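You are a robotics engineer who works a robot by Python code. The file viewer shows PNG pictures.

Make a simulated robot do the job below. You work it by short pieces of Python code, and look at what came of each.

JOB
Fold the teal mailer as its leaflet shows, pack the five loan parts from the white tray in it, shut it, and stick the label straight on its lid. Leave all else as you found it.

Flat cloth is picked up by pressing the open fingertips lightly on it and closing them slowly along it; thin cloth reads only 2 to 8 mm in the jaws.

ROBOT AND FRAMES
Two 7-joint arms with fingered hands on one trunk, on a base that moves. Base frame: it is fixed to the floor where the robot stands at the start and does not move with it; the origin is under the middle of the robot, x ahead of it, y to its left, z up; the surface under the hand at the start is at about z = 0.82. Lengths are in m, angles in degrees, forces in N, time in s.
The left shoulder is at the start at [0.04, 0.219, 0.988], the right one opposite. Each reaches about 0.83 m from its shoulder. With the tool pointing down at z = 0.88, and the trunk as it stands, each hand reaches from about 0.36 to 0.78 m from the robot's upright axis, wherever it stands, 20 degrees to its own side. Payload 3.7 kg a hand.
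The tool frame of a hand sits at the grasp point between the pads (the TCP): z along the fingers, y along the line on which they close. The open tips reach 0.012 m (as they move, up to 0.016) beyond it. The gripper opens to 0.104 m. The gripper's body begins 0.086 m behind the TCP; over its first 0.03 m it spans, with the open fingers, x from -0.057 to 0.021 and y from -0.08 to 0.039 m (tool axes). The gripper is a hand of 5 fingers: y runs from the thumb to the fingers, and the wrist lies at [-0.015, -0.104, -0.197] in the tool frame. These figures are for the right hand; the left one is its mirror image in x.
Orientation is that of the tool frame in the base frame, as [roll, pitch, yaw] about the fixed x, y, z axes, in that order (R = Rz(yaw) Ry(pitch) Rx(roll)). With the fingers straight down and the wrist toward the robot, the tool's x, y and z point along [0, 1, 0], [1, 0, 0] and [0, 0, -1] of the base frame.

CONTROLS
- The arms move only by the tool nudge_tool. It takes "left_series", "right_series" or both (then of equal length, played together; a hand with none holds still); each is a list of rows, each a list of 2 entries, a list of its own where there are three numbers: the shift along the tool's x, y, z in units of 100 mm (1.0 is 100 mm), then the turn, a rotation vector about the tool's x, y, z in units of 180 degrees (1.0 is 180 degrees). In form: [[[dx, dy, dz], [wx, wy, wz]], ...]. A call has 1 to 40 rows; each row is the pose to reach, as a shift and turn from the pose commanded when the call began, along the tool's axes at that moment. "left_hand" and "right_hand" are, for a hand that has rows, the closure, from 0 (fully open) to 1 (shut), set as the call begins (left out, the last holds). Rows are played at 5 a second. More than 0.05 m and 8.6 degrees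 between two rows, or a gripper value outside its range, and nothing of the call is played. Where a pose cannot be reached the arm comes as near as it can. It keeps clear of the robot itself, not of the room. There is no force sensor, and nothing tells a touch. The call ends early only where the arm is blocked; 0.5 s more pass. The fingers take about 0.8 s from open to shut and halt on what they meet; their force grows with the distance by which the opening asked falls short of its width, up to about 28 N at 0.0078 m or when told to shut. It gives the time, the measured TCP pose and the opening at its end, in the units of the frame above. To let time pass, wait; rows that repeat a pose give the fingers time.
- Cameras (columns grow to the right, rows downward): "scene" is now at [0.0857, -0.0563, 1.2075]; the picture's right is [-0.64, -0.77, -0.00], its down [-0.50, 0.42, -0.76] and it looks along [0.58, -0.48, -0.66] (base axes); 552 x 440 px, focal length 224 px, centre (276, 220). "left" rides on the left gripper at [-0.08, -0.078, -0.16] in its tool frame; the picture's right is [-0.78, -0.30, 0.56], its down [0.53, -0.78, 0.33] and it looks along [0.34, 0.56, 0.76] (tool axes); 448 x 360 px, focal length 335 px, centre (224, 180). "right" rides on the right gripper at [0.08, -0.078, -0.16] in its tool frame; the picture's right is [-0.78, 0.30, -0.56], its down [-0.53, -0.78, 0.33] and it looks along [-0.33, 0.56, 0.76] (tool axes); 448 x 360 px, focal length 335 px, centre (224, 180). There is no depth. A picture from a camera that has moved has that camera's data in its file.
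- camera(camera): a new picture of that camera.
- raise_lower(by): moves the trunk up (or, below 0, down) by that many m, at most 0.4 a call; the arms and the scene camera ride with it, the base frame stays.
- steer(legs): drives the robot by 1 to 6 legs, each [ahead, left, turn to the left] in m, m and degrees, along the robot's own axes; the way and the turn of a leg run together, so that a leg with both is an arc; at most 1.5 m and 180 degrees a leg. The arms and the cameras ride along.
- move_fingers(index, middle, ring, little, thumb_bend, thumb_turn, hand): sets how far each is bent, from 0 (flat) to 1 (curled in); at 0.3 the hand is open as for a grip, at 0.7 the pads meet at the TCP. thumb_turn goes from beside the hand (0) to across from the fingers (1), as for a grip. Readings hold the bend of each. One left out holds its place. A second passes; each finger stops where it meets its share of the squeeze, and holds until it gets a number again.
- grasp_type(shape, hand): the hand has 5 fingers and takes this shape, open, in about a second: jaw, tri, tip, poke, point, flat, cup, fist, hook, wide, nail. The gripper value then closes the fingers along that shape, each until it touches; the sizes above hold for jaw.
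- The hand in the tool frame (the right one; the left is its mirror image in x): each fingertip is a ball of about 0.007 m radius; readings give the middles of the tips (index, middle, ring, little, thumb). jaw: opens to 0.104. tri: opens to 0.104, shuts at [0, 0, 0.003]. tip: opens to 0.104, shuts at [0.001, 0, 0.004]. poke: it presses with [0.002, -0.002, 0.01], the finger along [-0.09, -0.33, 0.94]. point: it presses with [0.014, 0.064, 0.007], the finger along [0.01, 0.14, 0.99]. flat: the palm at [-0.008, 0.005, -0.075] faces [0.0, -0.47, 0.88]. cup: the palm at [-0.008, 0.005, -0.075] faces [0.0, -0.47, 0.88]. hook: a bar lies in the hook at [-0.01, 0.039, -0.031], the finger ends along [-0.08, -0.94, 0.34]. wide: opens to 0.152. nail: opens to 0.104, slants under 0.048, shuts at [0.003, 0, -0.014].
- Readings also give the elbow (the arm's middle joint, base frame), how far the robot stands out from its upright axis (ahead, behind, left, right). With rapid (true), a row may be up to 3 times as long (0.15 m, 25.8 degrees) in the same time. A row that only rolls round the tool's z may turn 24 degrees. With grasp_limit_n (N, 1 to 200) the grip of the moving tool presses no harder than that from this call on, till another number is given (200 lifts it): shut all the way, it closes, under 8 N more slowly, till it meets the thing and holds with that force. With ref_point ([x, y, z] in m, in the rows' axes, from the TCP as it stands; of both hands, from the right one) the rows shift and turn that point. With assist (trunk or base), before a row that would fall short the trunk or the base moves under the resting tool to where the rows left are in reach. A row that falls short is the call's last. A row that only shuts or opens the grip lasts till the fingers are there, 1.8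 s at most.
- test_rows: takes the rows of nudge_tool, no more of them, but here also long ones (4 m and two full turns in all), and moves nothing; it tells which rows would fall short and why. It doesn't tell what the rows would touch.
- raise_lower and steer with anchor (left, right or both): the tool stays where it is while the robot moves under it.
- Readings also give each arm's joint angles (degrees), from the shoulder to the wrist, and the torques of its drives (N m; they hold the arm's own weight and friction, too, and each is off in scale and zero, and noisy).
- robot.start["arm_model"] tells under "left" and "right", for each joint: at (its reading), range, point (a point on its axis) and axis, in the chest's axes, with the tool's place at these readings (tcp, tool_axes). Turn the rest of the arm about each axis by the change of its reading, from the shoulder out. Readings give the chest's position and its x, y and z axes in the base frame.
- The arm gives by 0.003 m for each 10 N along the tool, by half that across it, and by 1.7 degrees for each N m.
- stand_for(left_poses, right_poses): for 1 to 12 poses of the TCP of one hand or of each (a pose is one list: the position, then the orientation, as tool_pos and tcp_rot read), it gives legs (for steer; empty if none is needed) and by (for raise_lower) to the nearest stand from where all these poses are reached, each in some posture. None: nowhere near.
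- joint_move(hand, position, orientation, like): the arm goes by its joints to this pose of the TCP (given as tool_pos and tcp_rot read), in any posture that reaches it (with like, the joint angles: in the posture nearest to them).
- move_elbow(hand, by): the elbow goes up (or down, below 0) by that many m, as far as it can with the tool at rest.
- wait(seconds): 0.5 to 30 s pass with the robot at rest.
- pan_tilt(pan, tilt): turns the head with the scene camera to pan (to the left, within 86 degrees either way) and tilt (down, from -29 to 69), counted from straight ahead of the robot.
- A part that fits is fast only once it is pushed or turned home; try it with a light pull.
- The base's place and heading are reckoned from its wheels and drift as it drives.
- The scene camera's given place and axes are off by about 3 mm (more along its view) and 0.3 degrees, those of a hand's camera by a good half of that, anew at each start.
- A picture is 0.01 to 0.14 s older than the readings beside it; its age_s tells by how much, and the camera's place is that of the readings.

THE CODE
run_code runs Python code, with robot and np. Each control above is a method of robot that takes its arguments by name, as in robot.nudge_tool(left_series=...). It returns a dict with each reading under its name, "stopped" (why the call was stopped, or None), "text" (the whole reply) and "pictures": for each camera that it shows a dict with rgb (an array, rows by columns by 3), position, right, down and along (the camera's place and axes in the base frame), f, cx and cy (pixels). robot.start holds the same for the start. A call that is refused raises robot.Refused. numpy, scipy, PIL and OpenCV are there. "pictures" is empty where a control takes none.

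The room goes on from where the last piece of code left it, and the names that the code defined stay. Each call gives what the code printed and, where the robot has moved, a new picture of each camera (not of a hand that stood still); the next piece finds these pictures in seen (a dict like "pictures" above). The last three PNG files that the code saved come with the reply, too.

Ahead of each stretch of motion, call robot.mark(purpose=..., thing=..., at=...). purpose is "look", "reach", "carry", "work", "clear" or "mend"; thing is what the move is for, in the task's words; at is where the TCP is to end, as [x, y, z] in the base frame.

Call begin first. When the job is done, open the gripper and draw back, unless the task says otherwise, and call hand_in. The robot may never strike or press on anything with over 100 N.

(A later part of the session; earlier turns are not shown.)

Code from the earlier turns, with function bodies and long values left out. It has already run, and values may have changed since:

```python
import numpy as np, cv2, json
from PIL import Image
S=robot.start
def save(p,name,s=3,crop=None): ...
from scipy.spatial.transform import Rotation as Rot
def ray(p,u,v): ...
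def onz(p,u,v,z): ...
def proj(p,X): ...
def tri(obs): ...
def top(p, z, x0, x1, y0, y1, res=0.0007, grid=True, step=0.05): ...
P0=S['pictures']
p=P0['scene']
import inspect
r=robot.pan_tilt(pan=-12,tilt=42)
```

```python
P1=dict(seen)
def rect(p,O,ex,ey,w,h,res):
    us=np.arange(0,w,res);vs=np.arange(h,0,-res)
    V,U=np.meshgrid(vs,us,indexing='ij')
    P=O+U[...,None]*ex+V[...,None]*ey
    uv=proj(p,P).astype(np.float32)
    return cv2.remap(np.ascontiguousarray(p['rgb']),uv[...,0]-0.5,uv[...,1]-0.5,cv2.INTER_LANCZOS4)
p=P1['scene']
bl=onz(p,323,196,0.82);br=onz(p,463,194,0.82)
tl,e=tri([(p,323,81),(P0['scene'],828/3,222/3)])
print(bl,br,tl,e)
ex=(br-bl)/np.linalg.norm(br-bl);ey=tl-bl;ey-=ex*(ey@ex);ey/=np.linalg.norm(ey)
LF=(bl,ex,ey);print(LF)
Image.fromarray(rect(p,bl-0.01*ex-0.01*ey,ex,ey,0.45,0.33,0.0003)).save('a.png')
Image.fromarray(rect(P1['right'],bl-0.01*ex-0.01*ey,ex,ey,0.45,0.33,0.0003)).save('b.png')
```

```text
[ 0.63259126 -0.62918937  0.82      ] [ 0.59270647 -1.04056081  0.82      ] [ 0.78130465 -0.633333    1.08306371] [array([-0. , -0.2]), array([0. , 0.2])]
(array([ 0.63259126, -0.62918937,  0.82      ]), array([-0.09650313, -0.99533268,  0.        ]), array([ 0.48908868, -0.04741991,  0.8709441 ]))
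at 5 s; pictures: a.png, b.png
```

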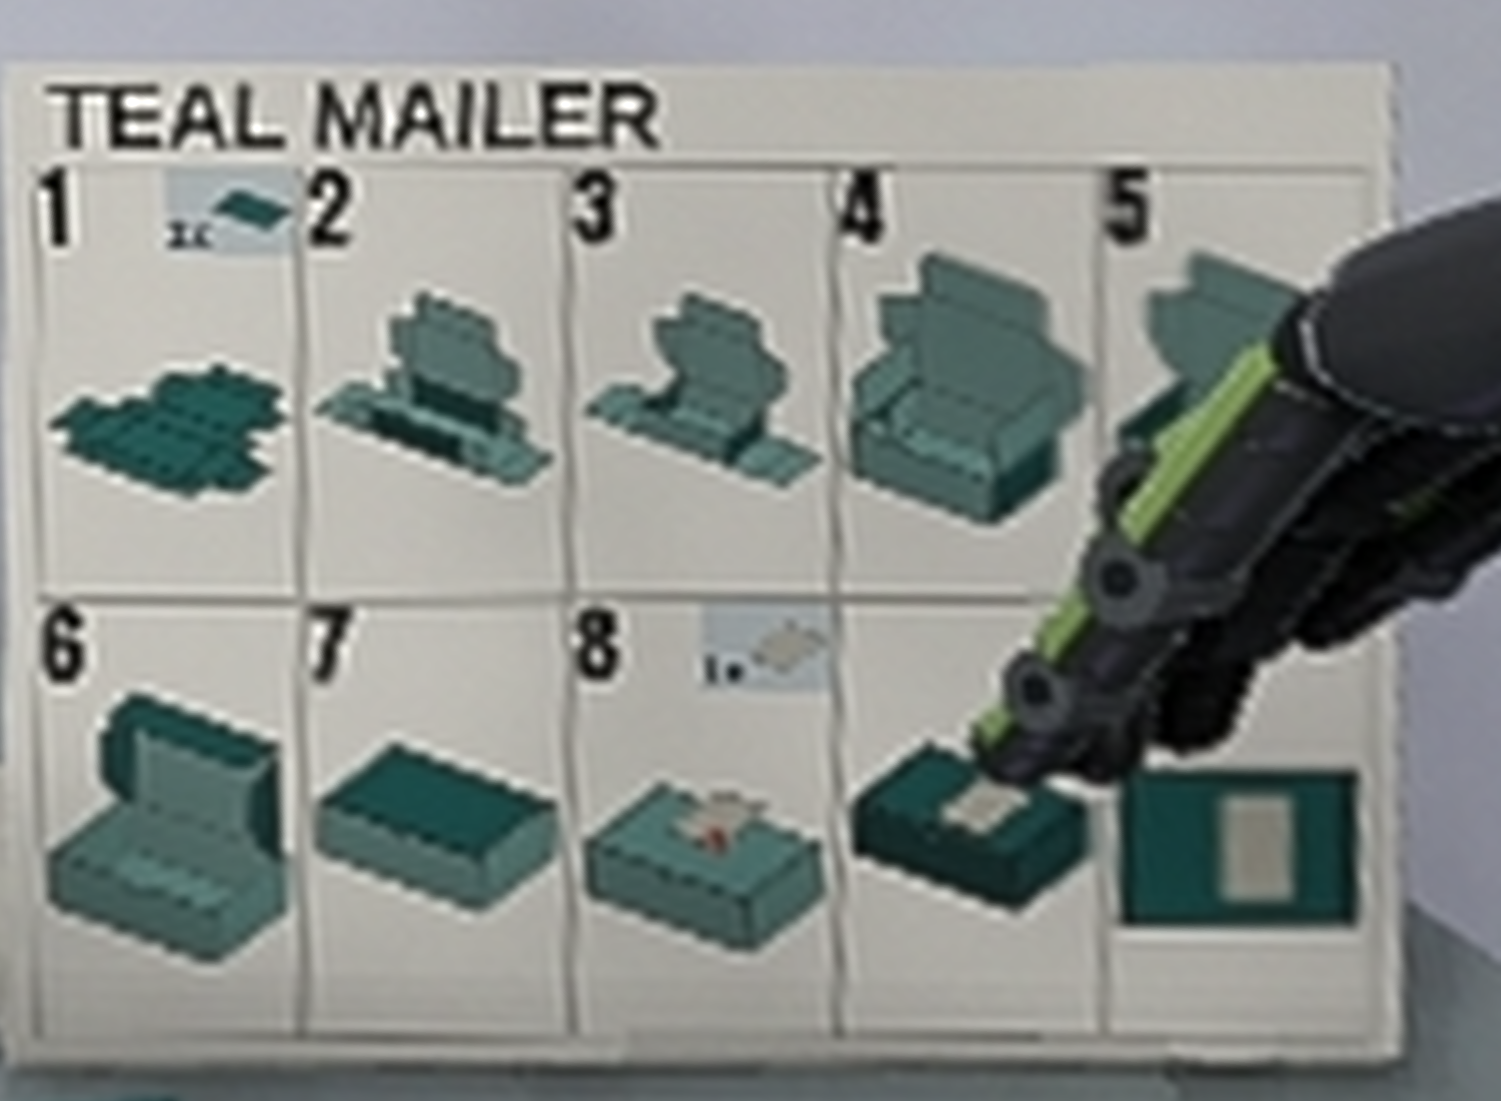

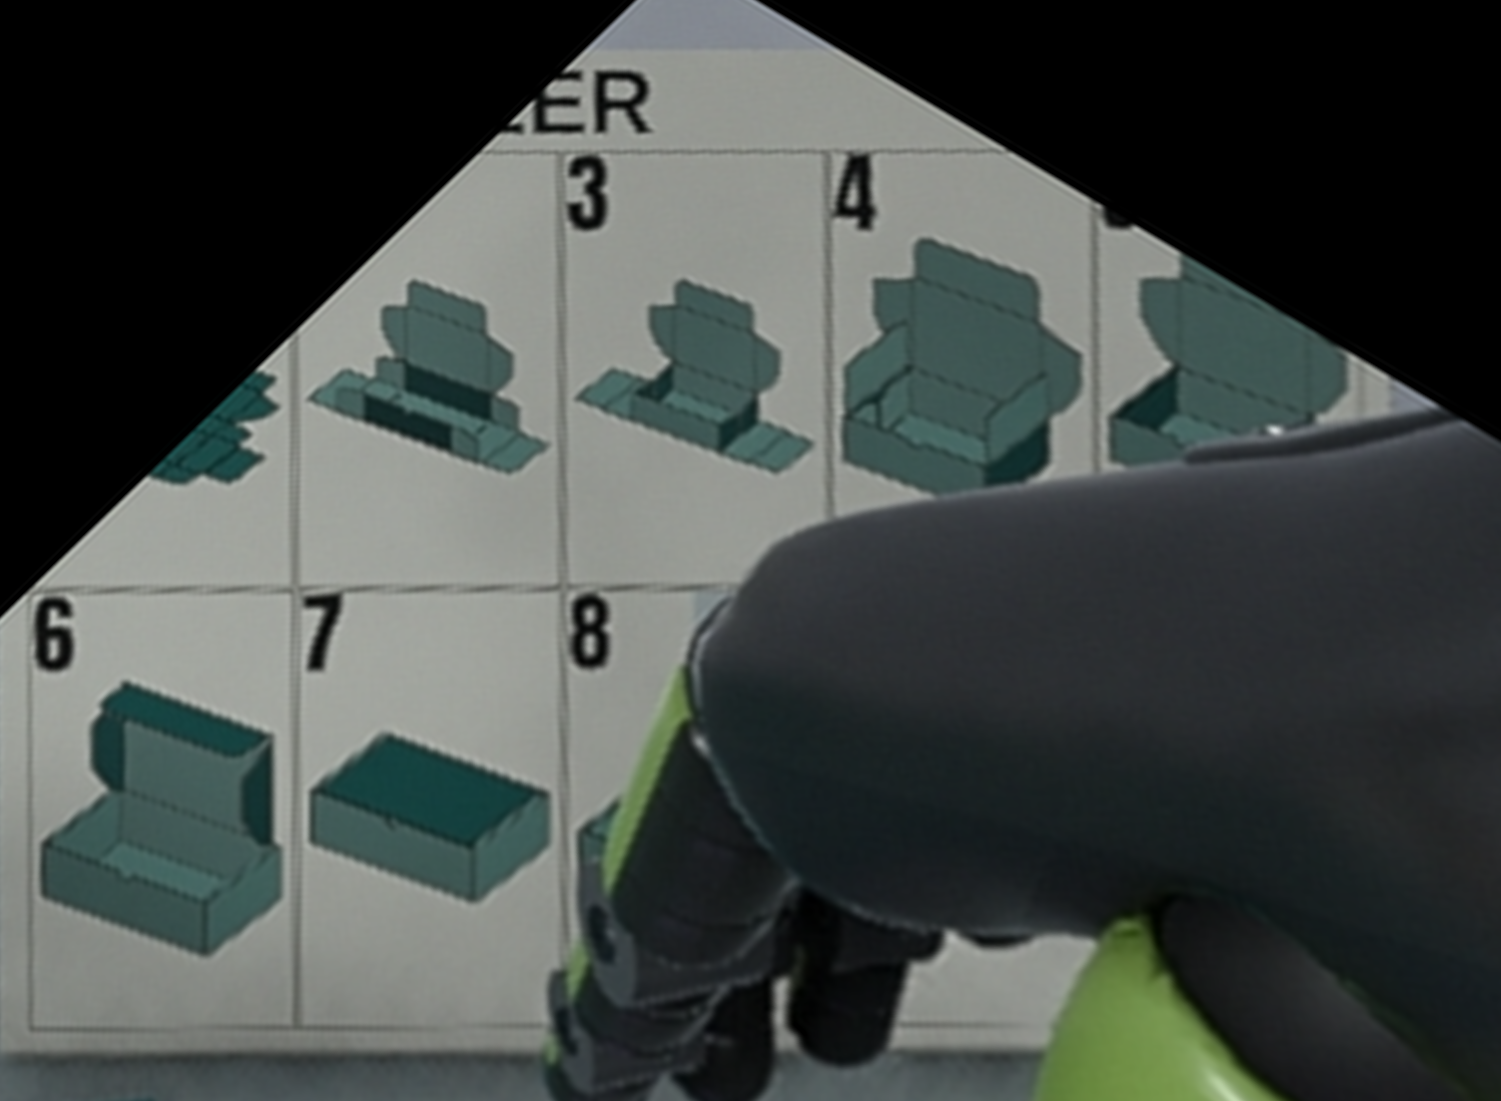

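```python
save(P1['scene'],'a.png',5,(90,150,380,320))
save(P1['right'],'b.png',6,(0,0,200,210))
save(P1['left'],'c.png',4,(130,0,448,360))
```

```text
at 5 s; pictures: a.png, b.png, c.png
```

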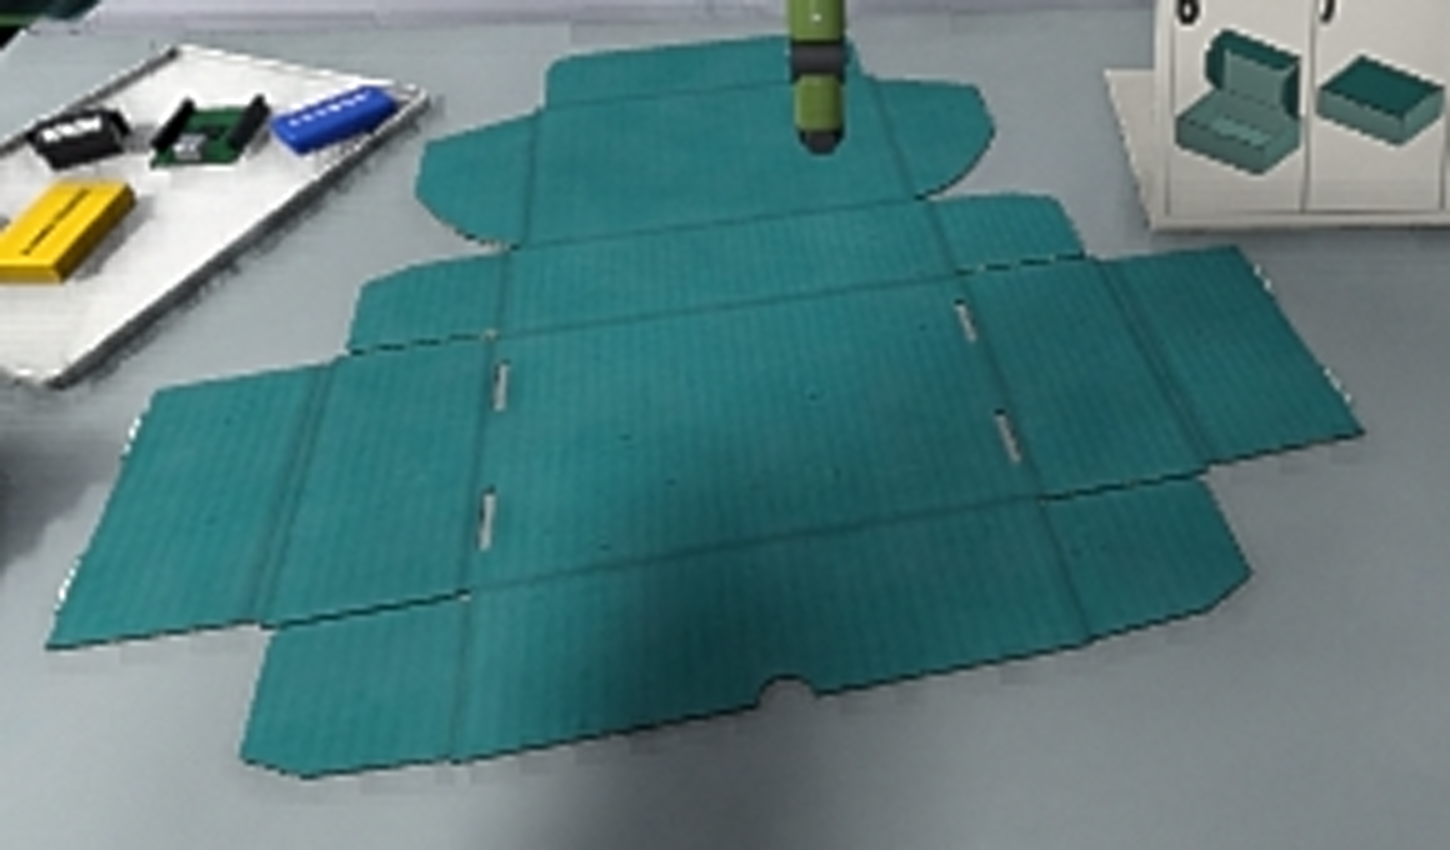

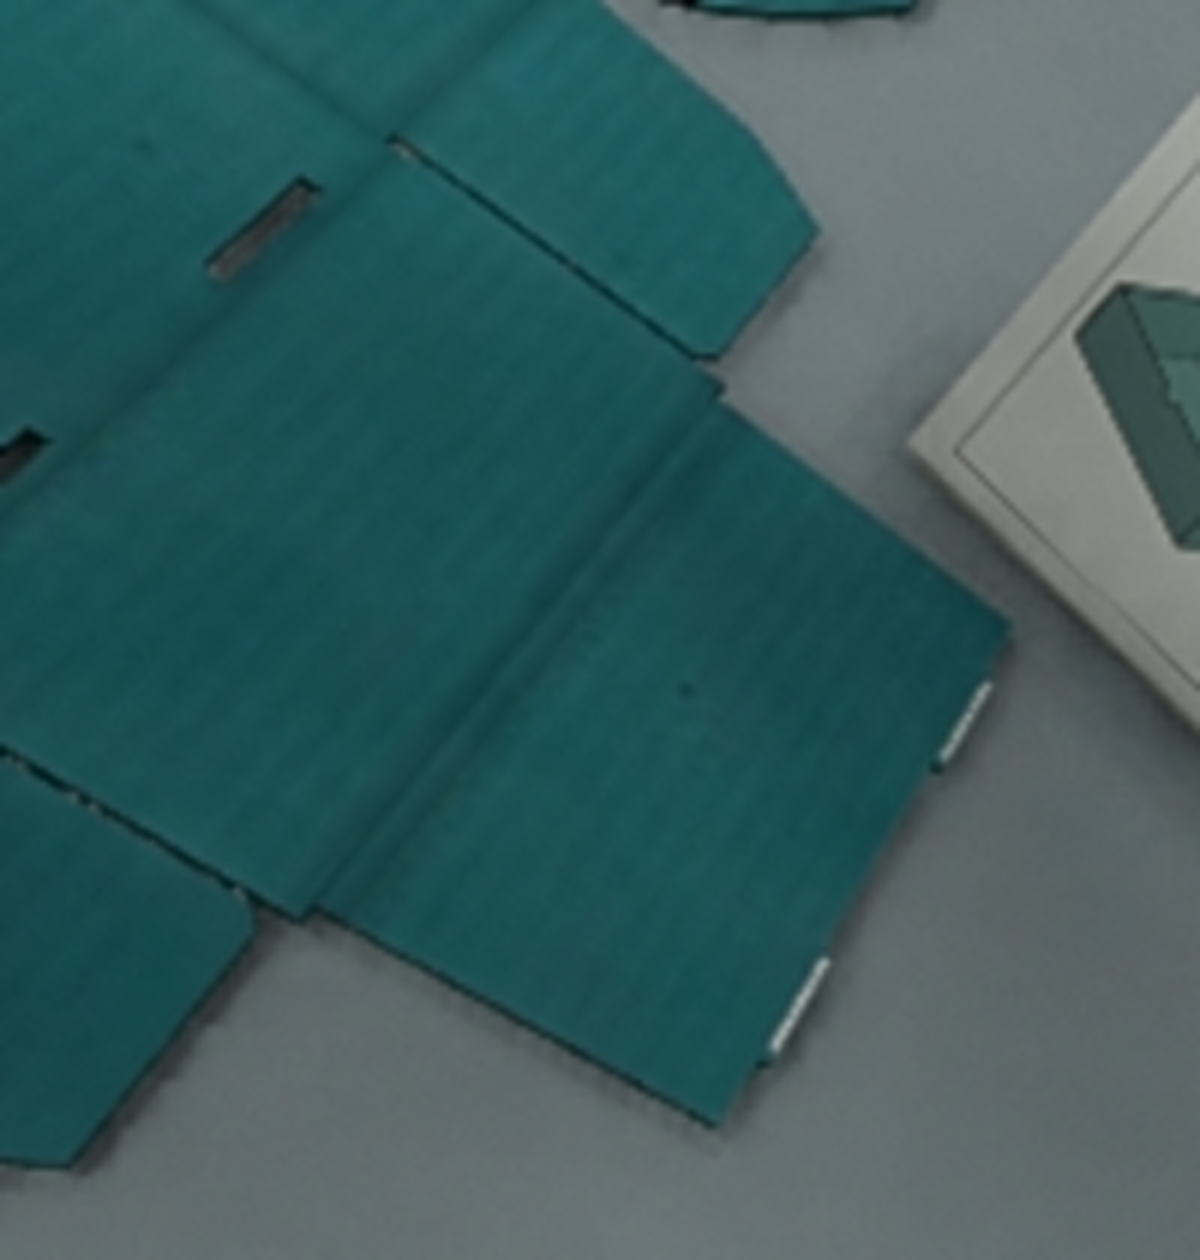

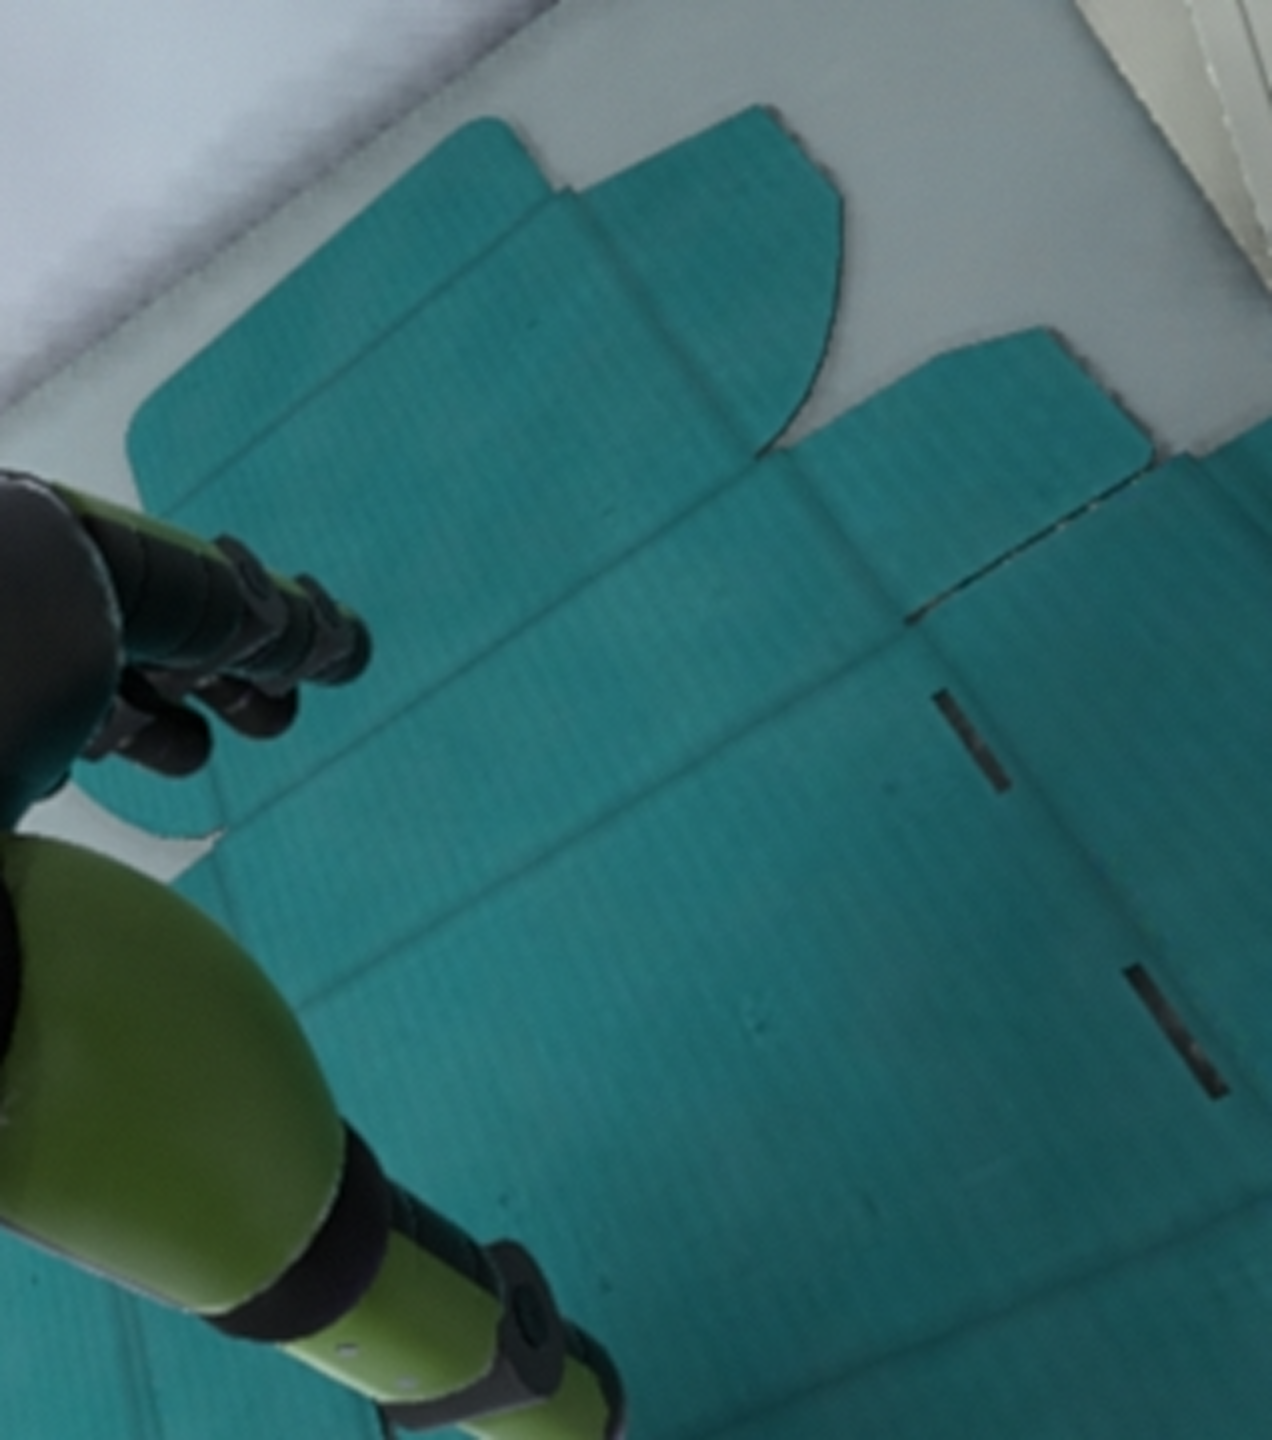

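```python
def sc(u,v): return (P1['scene'],90+u/5,150+v/5)
def rc(u,v): return (P1['right'],u/6,v/6)
def lc(u,v): return (P1['left'],130+u/4,v/4)
T=dict(
 BRcorner=[sc(962,272),rc(392,138),lc(908,622)],
 slotRb_far=[sc(959,301),rc(311,184),lc(941,692)],
 slotRb_near=[sc(972,340),rc(214,275),lc(1004,791)],
 slotRf_far=[sc(1000,412),rc(38,433),lc(1132,966)],
 slotRf_near=[sc(1017,461),lc(1221,1096)],
 earBR=[sc(1057,199),rc(820,232),lc(1046,326)],
 sideBR=[sc(1100,260),rc(724,385),lc(1188,453)],
 wingBR=[sc(1237,246),rc(1014,628)],
 wingFR=[sc(1364,433),rc(716,1128)],
 sideFR=[sc(1207,470),rc(301,921)],
 earFR=[sc(1251,573),rc(72,1168)],
 dustR=[sc(976,86),lc(764,104)],
 lidR=[sc(874,77),lc(570,187)],
 hingeL=[sc(521,246),lc(226,830)],
 hingeR=[sc(917,198),lc(760,456)],
)
for k,o in T.items():
    X,e=tri(o);print(k,X.round(4),e)
def topf(p,z,O,ang,u0,u1,v0,v1,res=0.0005,step=0.02,grid=True):
    c,s=np.cos(np.radians(ang)),np.sin(np.radians(ang))
    us=np.arange(u1,u0,-res);vs=np.arange(v1,v0,-res)
    U,V=np.meshgrid(us,vs,indexing='ij')
    P=np.stack([O[0]+c*U-s*V,O[1]+s*U+c*V,np.full_like(U,z)],-1)
    uv=proj(p,P).astype(np.float32)
    im=cv2.remap(np.ascontiguousarray(p['rgb']),uv[...,0]-0.5,uv[...,1]-0.5,cv2.INTER_CUBIC)
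    if grid:
        for x in np.arange(np.ceil(u0/step)*step,u1,step):
            r=int(round((u1-x)/res)); cv2.putText(im,'%d'%round(x*1000),(2,r+4),0,0.4,(255,255,0),1)
            for y in np.arange(np.ceil(v0/step)*step,v1,step):
                cc=int(round((v1-y)/res)); cv2.drawMarker(im,(cc,r),(255,60,60),cv2.MARKER_CROSS,5,1)
        for y in np.arange(np.ceil(v0/step)*step,v1,step):
            cc=int(round((v1-y)/res)); cv2.putText(im,'%d'%round(y*1000),(cc-14,12),0,0.35,(255,255,0),1)
    return im
for n,c in zip('abc',['scene','right','left']):
    Image.fromarray(topf(P1[c],0.8215,(0.512,-0.39),5.0,-0.2,0.42,-0.33,0.33)).save(n+'.png')
```

```text
BRcorner [ 0.6051 -0.5026  0.8242] [array([-1.2, -0.5]), array([0.5, 0.7]), array([2.5, 0.3])]
slotRb_far [ 0.5838 -0.4996  0.8208] [array([-0.6, -0.4]), array([0.4, 0.9]), array([0.9, 0.4])]
slotRb_near [ 0.5512 -0.502   0.8202] [array([-0.6, -0.2]), array([0.1, 0.3]), array([1.4, 0. ])]
slotRf_far [ 0.498  -0.5076  0.8207] [array([-0.8, -0.5]), array([0.7, 1. ]), array([1.2, 0.6])]
slotRf_near [ 0.4655 -0.5108  0.8192] [array([-0.5, -0.1]), array([ 1.5, -0.1])]
earBR [ 0.6728 -0.5722  0.8204] [array([-0.4, -0.4]), array([0.2, 0.7]), array([0.5, 0.3])]
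sideBR [ 0.6145 -0.5829  0.8191] [array([-1.2, -0.9]), array([0.2, 1.8]), array([2.1, 0.2])]
wingBR [ 0.6139 -0.6654  0.8205] [array([-0.3, -0.4]), array([-0.2,  1. ])]
wingFR [ 0.4644 -0.679   0.8187] [array([-0.3, -0.3]), array([-0.1,  0.7])]
sideFR [ 0.4496 -0.5974  0.8197] [array([-0.2, -0.2]), array([-0.1,  0.6])]
earFR [ 0.391  -0.5987  0.8193] [array([-0.1, -0.1]), array([-0.1,  0.4])]
dustR [ 0.8195 -0.5438  0.8176] [array([-0.6, -0.2]), array([ 1.5, -0.4])]
lidR [ 0.8407 -0.4728  0.819 ] [array([-0.9, -0.5]), array([ 2.4, -0.2])]
hingeL [ 0.6608 -0.2578  0.8222] [array([-0.5, -0.4]), array([1.1, 0.1])]
hingeR [ 0.686  -0.4875  0.8187] [array([-0.7, -0.2]), array([ 1.8, -0.2])]
at 5 s; pictures: a.png, b.png, c.png
```

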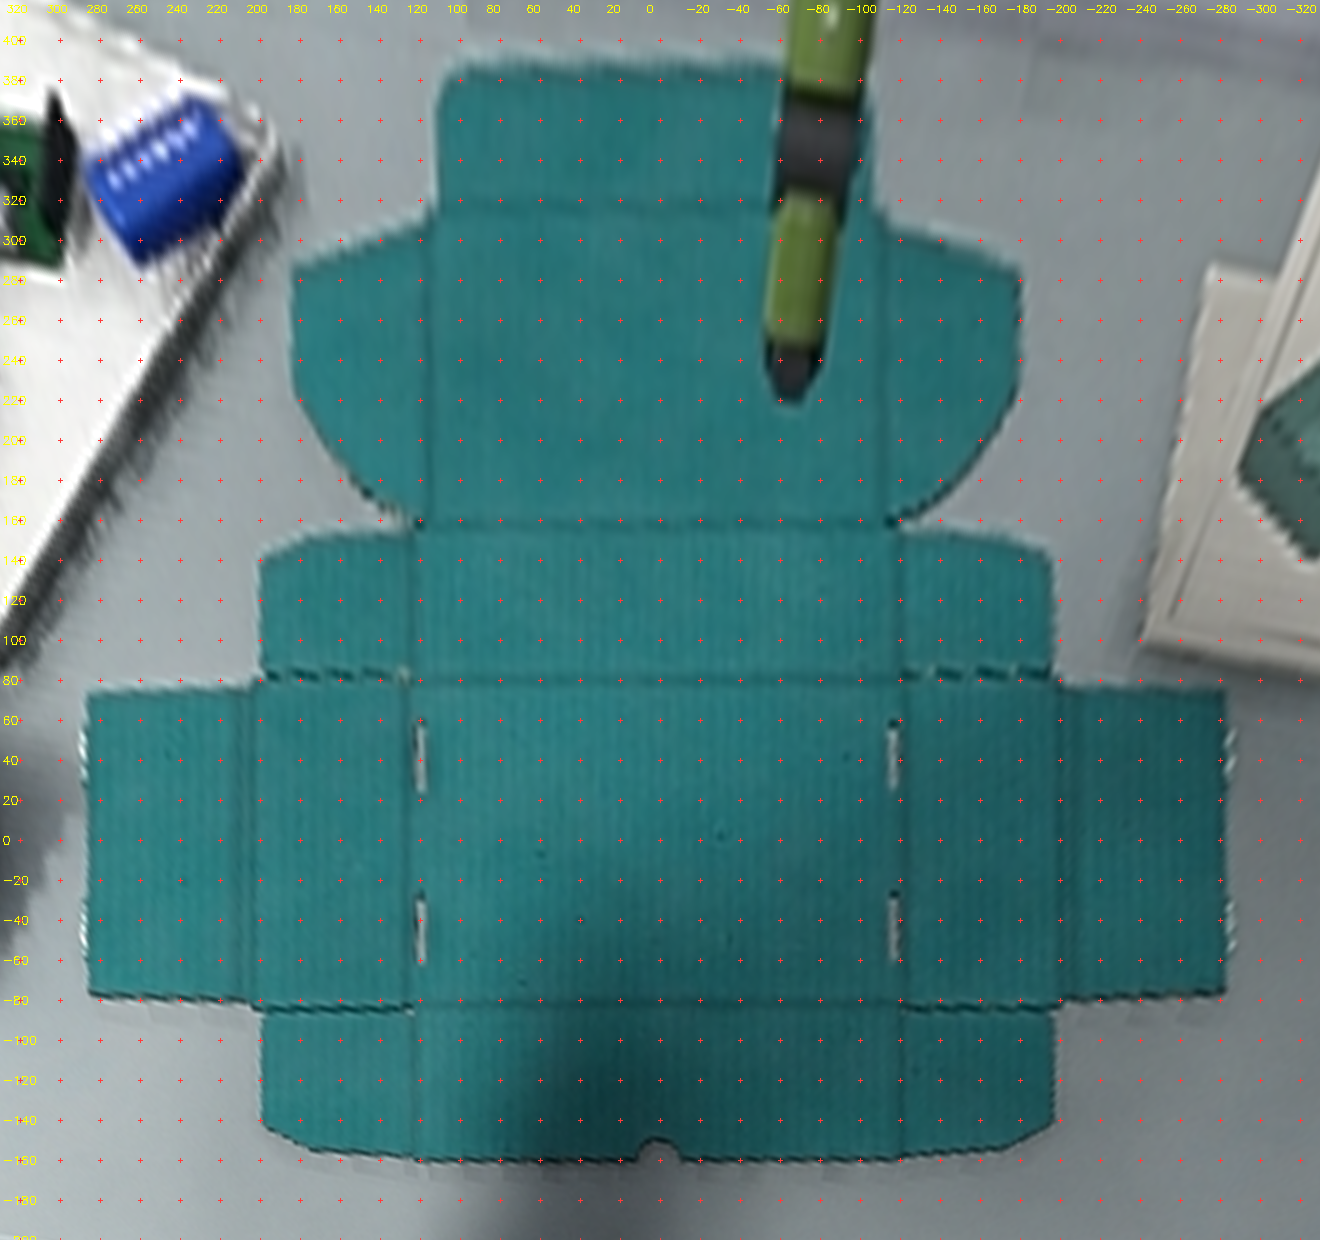

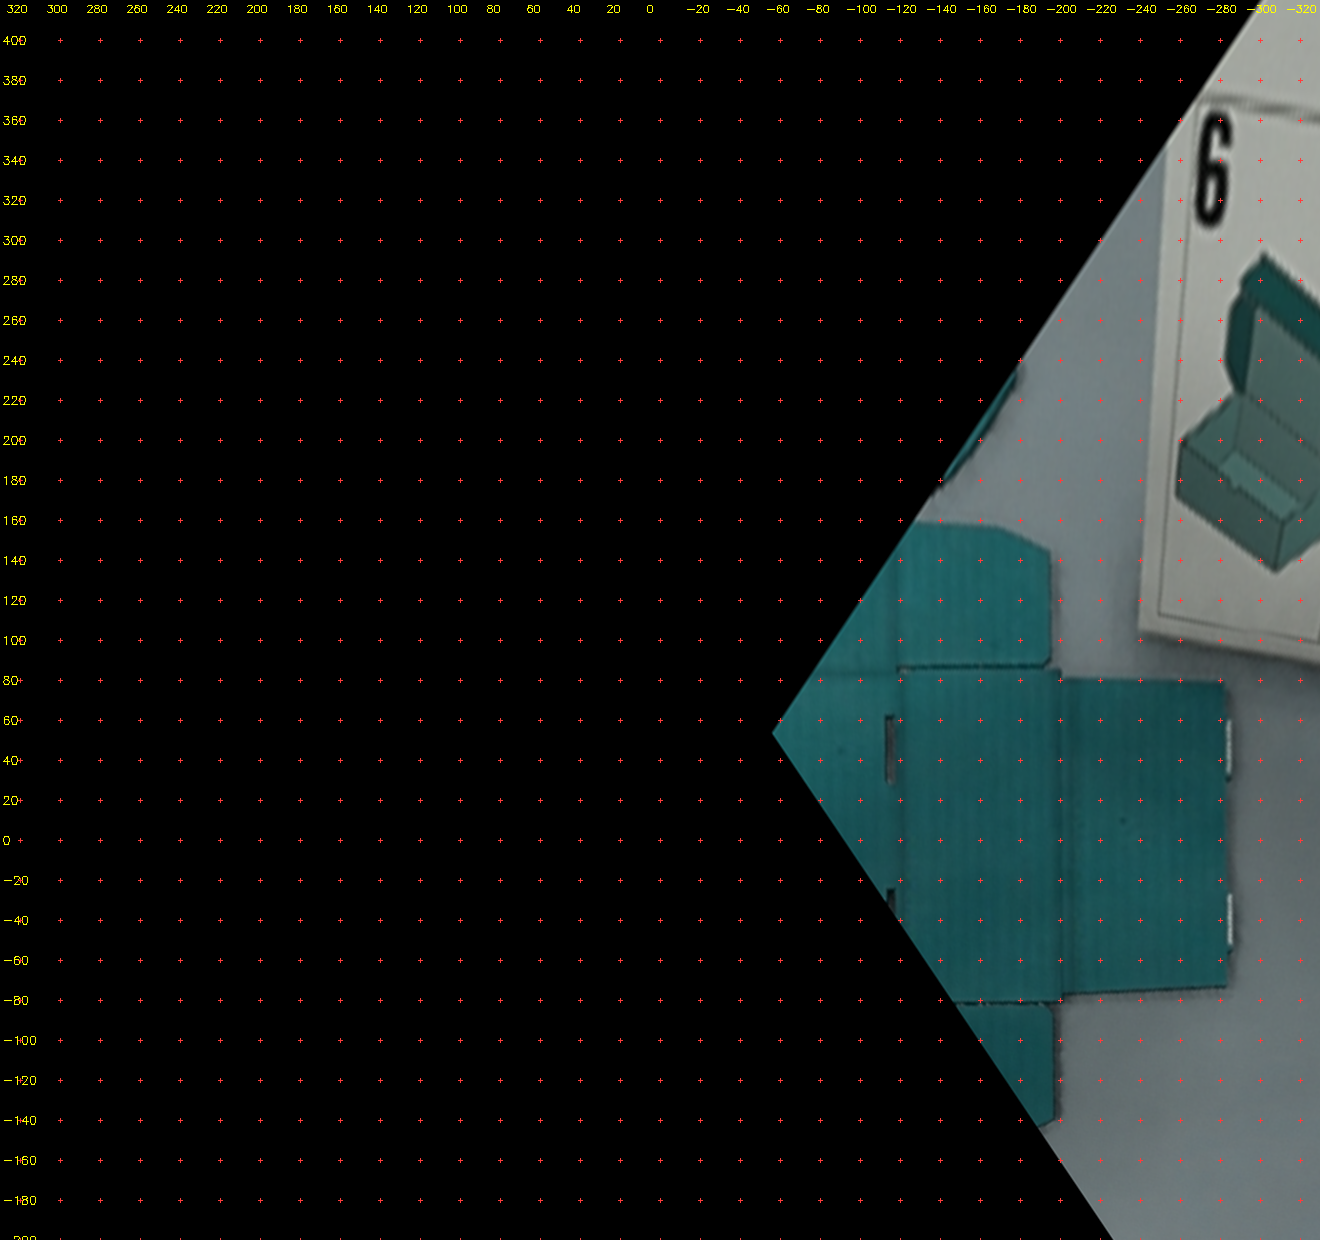

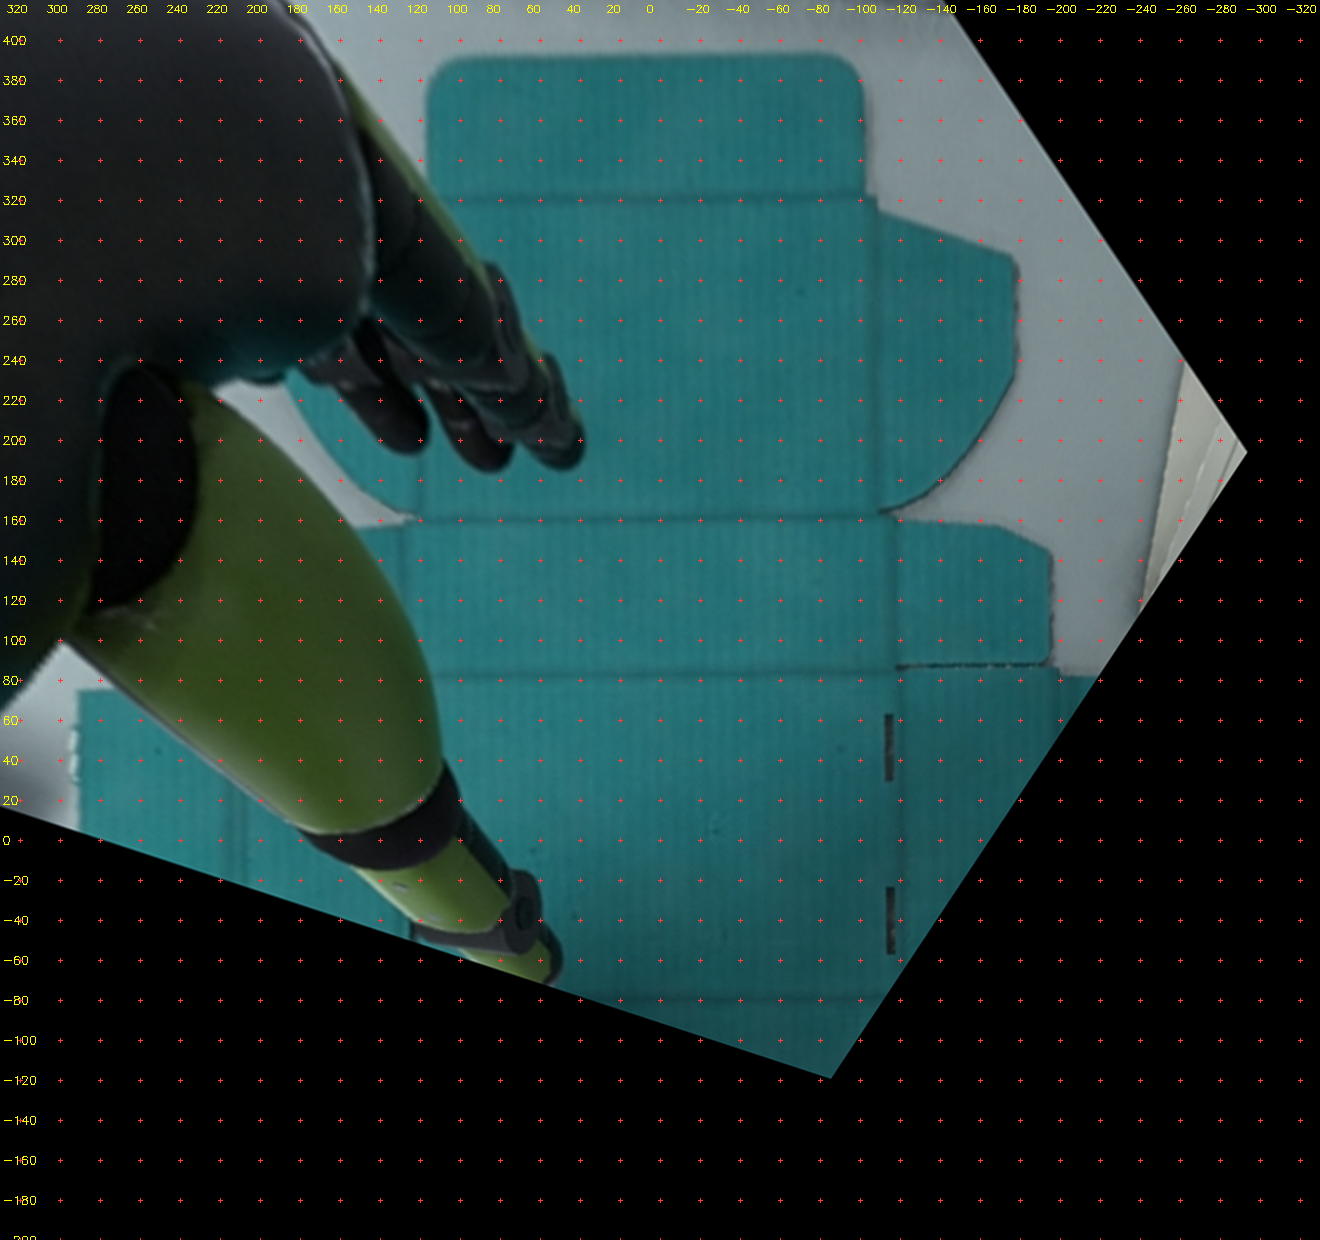

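```python
from scipy.optimize import least_squares
AM=S['arm_model']
def rv(a,th):
    a=np.asarray(a,float);a=a/np.linalg.norm(a);K=np.array([[0,-a[2],a[1]],[a[2],0,-a[0]],[-a[1],a[0],0]])
    t=np.radians(th);return np.eye(3)+np.sin(t)*K+(1-np.cos(t))*K@K
def fk(h,q,allp=False):
    m=AM[h];R=np.eye(3);t=np.zeros(3);pts=[];axs=[]
    for i in range(7):
        pt=np.array(m['point'][i]);ax=np.array(m['axis'][i])
        pts.append(R@pt+t);axs.append(R@ax)
        Ri=rv(ax,q[i]-m['at'][i]);t=R@(pt-Ri@pt)+t;R=R@Ri
    p=R@np.array(m['tcp'])+t;Rt=R@np.array(m['tool_axes']).T
    return (p,Rt,np.array(pts),np.array(axs)) if allp else (p,Rt)
ST={}
def upd(r):
    for k,v in r.items():
        if k not in('pictures','text'): ST[k]=v
    return r
upd(r)
def eul(e): return Rot.from_euler('xyz',e,degrees=True).as_matrix()
def meas(h): return np.array(ST[h+'_tool_pos']),eul(ST[h+'_tcp_rot'])
def chest(dz=0,du=0,dv=0):
    A=np.array(ST['chest axes']).T
    return np.array(ST['chest position'])+A@np.array([du,dv,dz]),A
def ik(h,p,R,q0=None,dz=0,du=0,dv=0):
    c,A=chest(dz,du,dv);pl=A.T@(p-c);Rl=A.T@R
    rg=np.array(AM[h]['range']);q0=np.array(ST[h+'_joint angles'] if q0 is None else q0,float)
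    q0=np.clip(q0,rg[:,0]+1.1,rg[:,1]-1.1)
    def f(q):
        a,B=fk(h,q);return np.r_[(a-pl)*1000,Rot.from_matrix(B@Rl.T).as_rotvec()*200,(q-q0)*0.004]
    s=least_squares(f,q0,bounds=(rg[:,0]+1,rg[:,1]-1),max_nfev=60)
    e=f(s.x);return s.x,np.linalg.norm(e[:3]),np.degrees(np.linalg.norm(e[3:6])/200)
for h in('left','right'):
    a,B,pts,_=fk(h,ST[h+'_joint angles'],True);c,A=chest()
    print(h,c+A@a-meas(h)[0],np.linalg.norm(pts[3]-pts[1]),np.linalg.norm(pts[5]-pts[3]))
# mailer frame
MF=dict(O=np.array([0.5135,-0.387,0.819]),a=5.2)
def MR(): return rv([0,0,1],MF['a'])
def M(u,v,w=0): return MF['O']+MR()@np.array([u,v,w])/1000.
def Mi(p): return MR().T@(np.asarray(p)-MF['O'])*1000
def ori(yaw,tilt=0,roll=0):
    # yaw: direction of tool y in mailer frame (0 = ahead, +90 = left); tilt>0: fingers(z) swing toward tool y ; roll about tool y
    R=MR()@rv([0,0,1],yaw)@np.array([[0,1,0],[1,0,0],[0,0,-1.]])
    return R@rv([1,0,0],-tilt)@rv([0,1,0],roll)
print(ori(0,30))
tests=[('right',(-165,-60,5),(0,25)),('right',(-50,-60,60),(0,10)),('right',(0,-290,5),(90,25)),('right',(0,-120,30),(90,0)),('right',(0,-120,170),(90,20)),('right',(250,-180,5),(70,25)),('right',(120,-120,120),(90,40)),
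('left',(20,40,5),(-90,0)),('left',(20,40,5),(-45,0)),('left',(0,290,5),(-90,25)),('left',(0,120,30),(-90,0)),('left',(230,400,15),(0,0)),('left',(330,250,15),(0,0)),('left',(-50,450,70),(-20,60))]
qs={'right':[30,30,0,80,60,-50,0],'left':[30,30,0,80,60,-50,0]}
for dz in(0,0.1,0.2):
    print('dz',dz)
    for h,pp,o in tests:
        q,e,ea=ik(h,M(*pp),ori(*o),qs[h],dz=dz);print(h,pp,o,q.round(0),round(e,1),round(ea,1))
```

```text
left [-0.0010096   0.00287405  0.00157186] 0.3178989486126221 0.2934353251486847
right [-0.00064831  0.0027214   0.00216465] 0.31778849882696153 0.2933854290860404
[[-0.09063258  0.86246119  0.4979422 ]
 [ 0.9958844   0.07849012  0.04531629]
 [ 0.          0.5        -0.8660254 ]]
dz 0
right (-165, -60, 5) (0, 25) [ 124.    1. -118.  143.   59.  -99.  146.] 28.8 8.2
right (-50, -60, 60) (0, 10) [  73.   26.  -58.  127.   40. -114.   72.] 0.0 0.0
right (0, -290, 5) (90, 25) [  54.   46.  -23.   63.  113. -103.  -74.] 0.0 0.0
right (0, -120, 30) (90, 0) [  63.   26.  -31.   85.   86. -104.  -43.] 0.0 0.0
right (0, -120, 170) (90, 20) [  71.   21.  -13.   77.   94. -109.  -37.] 0.0 0.0
right (250, -180, 5) (70, 25) [ 84.  14. -26.   8.  88. -72. -86.] 29.9 9.3
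right (120, -120, 120) (90, 40) [  82.   11.    1.   24.   81. -104.  -77.] 0.0 0.0
left (20, 40, 5) (-90, 0) [ 65.  14. -39.  78.  78. -96. -40.] 0.0 0.0
left (20, 40, 5) (-45, 0) [ 59.  17. -40.  99.  52. -92.   9.] 0.0 0.0
left (0, 290, 5) (-90, 25) [  51.   41.  -16.   68.  107. -104.  -70.] 0.0 0.0
left (0, 120, 30) (-90, 0) [  63.   24.  -32.   85.   84. -103.  -41.] 0.0 0.0
left (230, 400, 15) (0, 0) [ 91.  20. -34.   8.  44. -61. -17.] 0.5 0.2
left (330, 250, 15) (0, 0) [ 88.   4. -20.   8.  21. -48.  -0.] 39.1 10.2
left (-50, 450, 70) (-20, 60) [ -0.  30.  48. 110.  97. -58. -46.] 0.0 0.0
dz 0.1
right (-165, -60, 5) (0, 25) [-29. -13. -37. 143. -46. -61.  12.] 9.8 2.0
right (-50, -60, 60) (0, 10) [  40.   17.  -45.  128.    8. -111.   50.] 0.0 0.0
right (0, -290, 5) (90, 25) [  45.   40.  -18.   57.  104. -102.  -86.] 0.0 0.0
right (0, -120, 30) (90, 0) [ 54.  31. -39.  86.  85. -91. -50.] 0.0 0.0
right (0, -120, 170) (90, 20) [  57.   24.  -15.   84.   93. -103.  -45.] 0.0 0.0
right (250, -180, 5) (70, 25) [ 75.  13. -26.   8.  91. -66. -94.] 36.4 10.9
right (120, -120, 120) (90, 40) [  74.   12.   -3.   20.   83. -101.  -88.] 0.0 0.0
left (20, 40, 5) (-90, 0) [ 54.  14. -40.  76.  72. -89. -48.] 0.0 0.0
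left (20, 40, 5) (-45, 0) [ 44.  15. -37.  98.  41. -85.   1.] 0.0 0.0
left (0, 290, 5) (-90, 25) [  43.   39.  -17.   62.  104. -100.  -83.] 0.0 0.0
left (0, 120, 30) (-90, 0) [ 54.  28. -39.  86.  82. -91. -48.] 0.0 0.0
left (230, 400, 15) (0, 0) [ 81.  20. -36.   8.  50. -52. -19.] 1.2 0.3
left (330, 250, 15) (0, 0) [ 80.   5. -41.   8.  40. -39.   2.] 43.8 10.0
left (-50, 450, 70) (-20, 60) [ -1.  19.  48. 102. 100. -63. -66.] 0.0 0.0
dz 0.2
right (-165, -60, 5) (0, 25) [-24.  10. -39. 131. -47. -57.  44.] 0.0 0.0
right (-50, -60, 60) (0, 10) [ 13.   6. -34. 122. -13. -91.  32.] 0.0 0.0
right (0, -290, 5) (90, 25) [  43.   31.  -10.   40.   89. -103. -103.] 0.0 0.0
right (0, -120, 30) (90, 0) [ 43.  27. -36.  80.  76. -86. -61.] 0.0 0.0
right (0, -120, 170) (90, 20) [ 47.  30. -23.  84.  95. -91. -56.] 0.0 0.0
right (250, -180, 5) (70, 25) [  67.   12.  -23.    8.   92.  -59. -102.] 51.2 14.3
right (120, -120, 120) (90, 40) [  72.   14.  -47.    8.  125.  -93. -105.] 6.9 2.2
left (20, 40, 5) (-90, 0) [ 45.  11. -37.  69.  65. -82. -59.] 0.0 0.0
left (20, 40, 5) (-45, 0) [ 34.  14. -38.  90.  36. -72.  -6.] 0.0 0.0
left (0, 290, 5) (-90, 25) [  40.   31.  -12.   46.   93. -100.  -99.] 0.0 0.0
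left (0, 120, 30) (-90, 0) [ 43.  24. -36.  80.  74. -86. -58.] 0.0 0.0
left (230, 400, 15) (0, 0) [ 71.  19. -32.   8.  51. -40. -22.] 11.6 2.7
left (330, 250, 15) (0, 0) [ 71.   5. -35.   8.  33. -29.   3.] 60.3 11.2
left (-50, 450, 70) (-20, 60) [ -3.  16.  46.  87. 108. -64. -87.] 0.0 0.0
at 5 s; pictures: none, as the robot has not moved
```

```python
from scipy.spatial.transform import Slerp
from scipy.interpolate import PchipInterpolator
CMD={}
def sync(h=None):
    for k in([h] if h else ['left','right']): CMD[k]=meas(k)
def ang(A,B): return np.degrees(np.linalg.norm(Rot.from_matrix(A.T@B).as_rotvec()))
def dense(start,wps,smooth=True):
    ps=[start[0]]+[np.asarray(w[0],float) for w in wps];Rs=[start[1]]+[w[1] for w in wps]
    return ps,Rs
def plan(h,wps,step=0.035,astep=7.0,n=None,ease=True,start=None,smooth=True):
    ps,Rs=dense(start or CMD[h],wps)
    c=[max(np.linalg.norm(ps[i+1]-ps[i])/step,ang(Rs[i],Rs[i+1])/astep,1e-3) for i in range(len(ps)-1)]
    t=np.r_[0,np.cumsum(c)]
    N=n or max(1,int(np.ceil(t[-1]*(1.15 if ease else 1)-1e-6)))
    s=np.arange(1,N+1)/N
    if ease and N>3: s=0.8*s+0.2*(1-np.cos(np.pi*s))/2
    tt=np.clip(s*t[-1],0,t[-1])
    P=PchipInterpolator(t,np.array(ps))(tt) if (smooth and len(ps)>2) else np.array([np.interp(tt,t,np.array(ps)[:,k]) for k in range(3)]).T
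    RR=Slerp(t,Rot.from_matrix(np.array(Rs)))(tt).as_matrix()
    return list(zip(P,RR))
def rows(h,path,start=None):
    p0,R0=start or CMD[h]
    return [[(R0.T@(p-p0)*10).tolist(),(Rot.from_matrix(R0.T@R).as_rotvec()/np.pi).tolist()] for p,R in path]
def both(L,R,**k):
    n=max(len(plan('left',L,**k)),len(plan('right',R,**k)));k=dict(k);k['n']=n
    return plan('left',L,**k),plan('right',R,**k)
def show(hs=('left','right')):
    for h in hs:
        p,R=meas(h);print(h,'M',Mi(p).round(1),'err',(MR().T@(p-CMD[h][0])*1000).round(1),'aerr %.1f'%ang(R,CMD[h][1]),'gap',ST[h+'_finger_gap'],'q',ST[h+'_joint angles'],'tq',ST[h+'_joint torques'])
def play(left=None,right=None,lh=None,rh=None,quiet=False,**kw):
    n=max(len(left or []),len(right or []))
    if left and right:
        left=left+[left[-1]]*(n-len(left));right=right+[right[-1]]*(n-len(right))
    for i in range(0,n,40):
        a=dict(kw)
        if left: a['left_series']=rows('left',left[i:i+40])
        if right: a['right_series']=rows('right',right[i:i+40])
        if i==0 and lh is not None: a['left_hand']=lh
        if i==0 and rh is not None: a['right_hand']=rh
        r=upd(robot.nudge_tool(**a))
        if left: CMD['left']=left[i:i+40][-1]
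        if right: CMD['right']=right[i:i+40][-1]
        extra=[l for l in r['text'].split('\n') if not any(l.startswith(k+':') for k in r)]
        if extra: print('TEXT',extra)
        if r['stopped']:
            print('STOPPED',r['stopped']);break
    if not quiet: show([h for h,x in(('left',left),('right',right)) if x])
    return r
def test(left=None,right=None):
    a={}
    def thin(x): 
        if len(x)<=40: return x
        return [x[int(round(i))] for i in np.linspace(0,len(x)-1,40)]
    if left and right:
        n=max(len(left),len(right));left=left+[left[-1]]*(n-len(left));right=right+[right[-1]]*(n-len(right))
    if left: a['left_series']=rows('left',thin(left))
    if right: a['right_series']=rows('right',thin(right))
    r=robot.test_rows(**a);print(r['text']);return r
def tips(h):
    p,R=meas(h);return np.array([Mi(p+R@np.array(t)) for t in ST[h+'_fingertips']])
def at(pt,R,off):  # pose whose tool point off sits at world pt
    return (np.asarray(pt)-R@np.asarray(off),R)
robot.mark(purpose="reach",thing="teal mailer",at=M(25,65,40).tolist())
r=upd(robot.raise_lower(by=0.15,anchor='both'));print(r['text'])
sync()
L,Rr=both([(M(25,65,40),ori(-70))],[(M(-175,-70,50),ori(35,15))])
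test(L,Rr)
```

```text
clock: 7.4
left_tool_pos: [0.4907, -0.4253, 1.0258]
left_tcp_rot: [-179.9, -0.1, 95.2]
left_finger_gap: 0.1035
left_shape: jaw
left_bend: [0.3, 0.3, 0.3, 0.3, 0.3, 0.97]
left_fingertips: [[-0.0066, 0.0577, 0.0027], [0.0106, 0.059, 0.0039], [0.0285, 0.0596, 0.0005], [0.0436, 0.057, -0.0181], [0.0003, -0.0591, 0.0027]]
left_joint angles: [89.1, 9.2, -72.9, 101.3, 54.1, -104.8, 81.6]
left_joint torques: [13.23, 0.73, 7.82, 0.96, -0.68, 0.06, -0.21]
left_elbow: [0.3495, -0.1376, 1.1399]
right_tool_pos: [0.3683, -0.7259, 1.0377]
right_tcp_rot: [-179.8, -0.1, 95.0]
right_finger_gap: 0.1036
right_shape: jaw
right_bend: [0.3, 0.3, 0.3, 0.3, 0.3, 0.97]
right_fingertips: [[0.0059, 0.0578, 0.0032], [-0.0112, 0.0597, 0.0035], [-0.0275, 0.0591, -0.0005], [-0.0435, 0.0571, -0.019], [0.0007, -0.0587, 0.0015]]
right_joint angles: [4.1, 73.9, 32.8, 141.4, 80.7, -99.8, 41.8]
right_joint torques: [5.02, 9.29, 4.73, -1.59, -0.44, 0.74, 0.07]
right_elbow: [0.1275, -0.9411, 1.058]
trunk travel left (down, up): [-0.375, 0.096]
robot x, y, heading: [0.0163, -0.4198, 5.1]
stands out: [0.546, 0.36, 0.308, 0.604]
chest position: [0.0198, -0.4228, 1.1372]
chest axes: [[0.996, 0.0897, -0.0013], [-0.0897, 0.996, 0.0019], [0.0015, -0.0017, 1.0]]
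head pan, tilt: [-11.9, 42.0]
right hand would fall short: row 2, 3, 4, 5, 6, 7, 8, 9, 10, 11, 12 (row 2: joint 4 at its end (1 is at the shoulder); short by 0.023 m and 3.0 degrees; the last pose is in reach with the trunk moved by 0.05 m; with assist the robot looks for a place from which the rows are in reach)
left fingertips at the last pose, as now bent (base frame): [[0.55, -0.374, 0.858], [0.566, -0.368, 0.857], [0.582, -0.361, 0.861], [0.594, -0.352, 0.88], [0.506, -0.266, 0.859]]
right fingertips at the last pose, as now bent (base frame): [[0.384, -0.431, 0.883], [0.396, -0.443, 0.883], [0.406, -0.456, 0.886], [0.411, -0.472, 0.904], [0.302, -0.508, 0.854]]
at 7 s; pictures: scene
```

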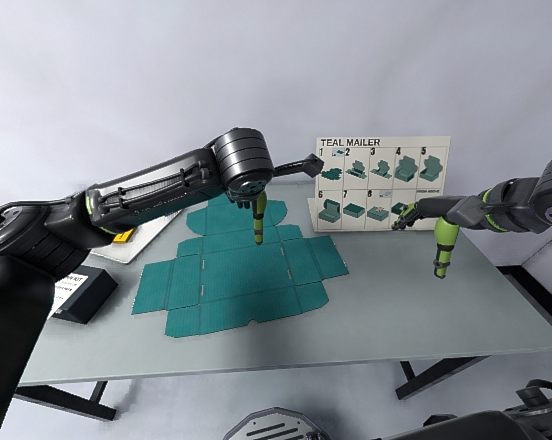

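```python
L,Rr=both([(M(25,75,35),ori(-75))],[(M(-120,-230,150),ori(15,0)),(M(-125,-110,70),ori(35,5)),(M(-150,-55,30),ori(40,10))])
test(L,Rr);print(len(L))
for pp,o in [((-150,-55,8),(40,10)),((-150,-55,12),(40,25)),((-110,-55,60),(40,15)),((-60,-55,70),(40,10)),((-150,-55,12),(25,25))]:
    q,e,ea=ik('right',M(*pp),ori(*o));print(pp,o,q.round(0),round(e,1),round(ea,1))
```

```text
every row is in reach
left fingertips at the last pose, as now bent (base frame): [[0.545, -0.366, 0.853], [0.561, -0.361, 0.852], [0.577, -0.356, 0.856], [0.59, -0.348, 0.875], [0.51, -0.254, 0.854]]
right fingertips at the last pose, as now bent (base frame): [[0.405, -0.41, 0.858], [0.418, -0.421, 0.858], [0.429, -0.433, 0.861], [0.436, -0.447, 0.88], [0.328, -0.496, 0.839]]
13
(-150, -55, 8) (40, 10) [  9.  32. -35. 138.  24. -75.  15.] 0.0 0.0
(-150, -55, 12) (40, 25) [ -9.  32. -26. 139.  21. -52.   5.] 0.0 0.0
(-110, -55, 60) (40, 15) [ 24.  38. -39. 137.  32. -72.  23.] 0.0 0.0
(-60, -55, 70) (40, 10) [ 36.  35. -42. 126.  41. -76.  21.] 0.0 0.0
(-150, -55, 12) (25, 25) [-11.  25. -33. 142.  -6. -59.  21.] 0.0 0.0
at 7 s; pictures: scene
```

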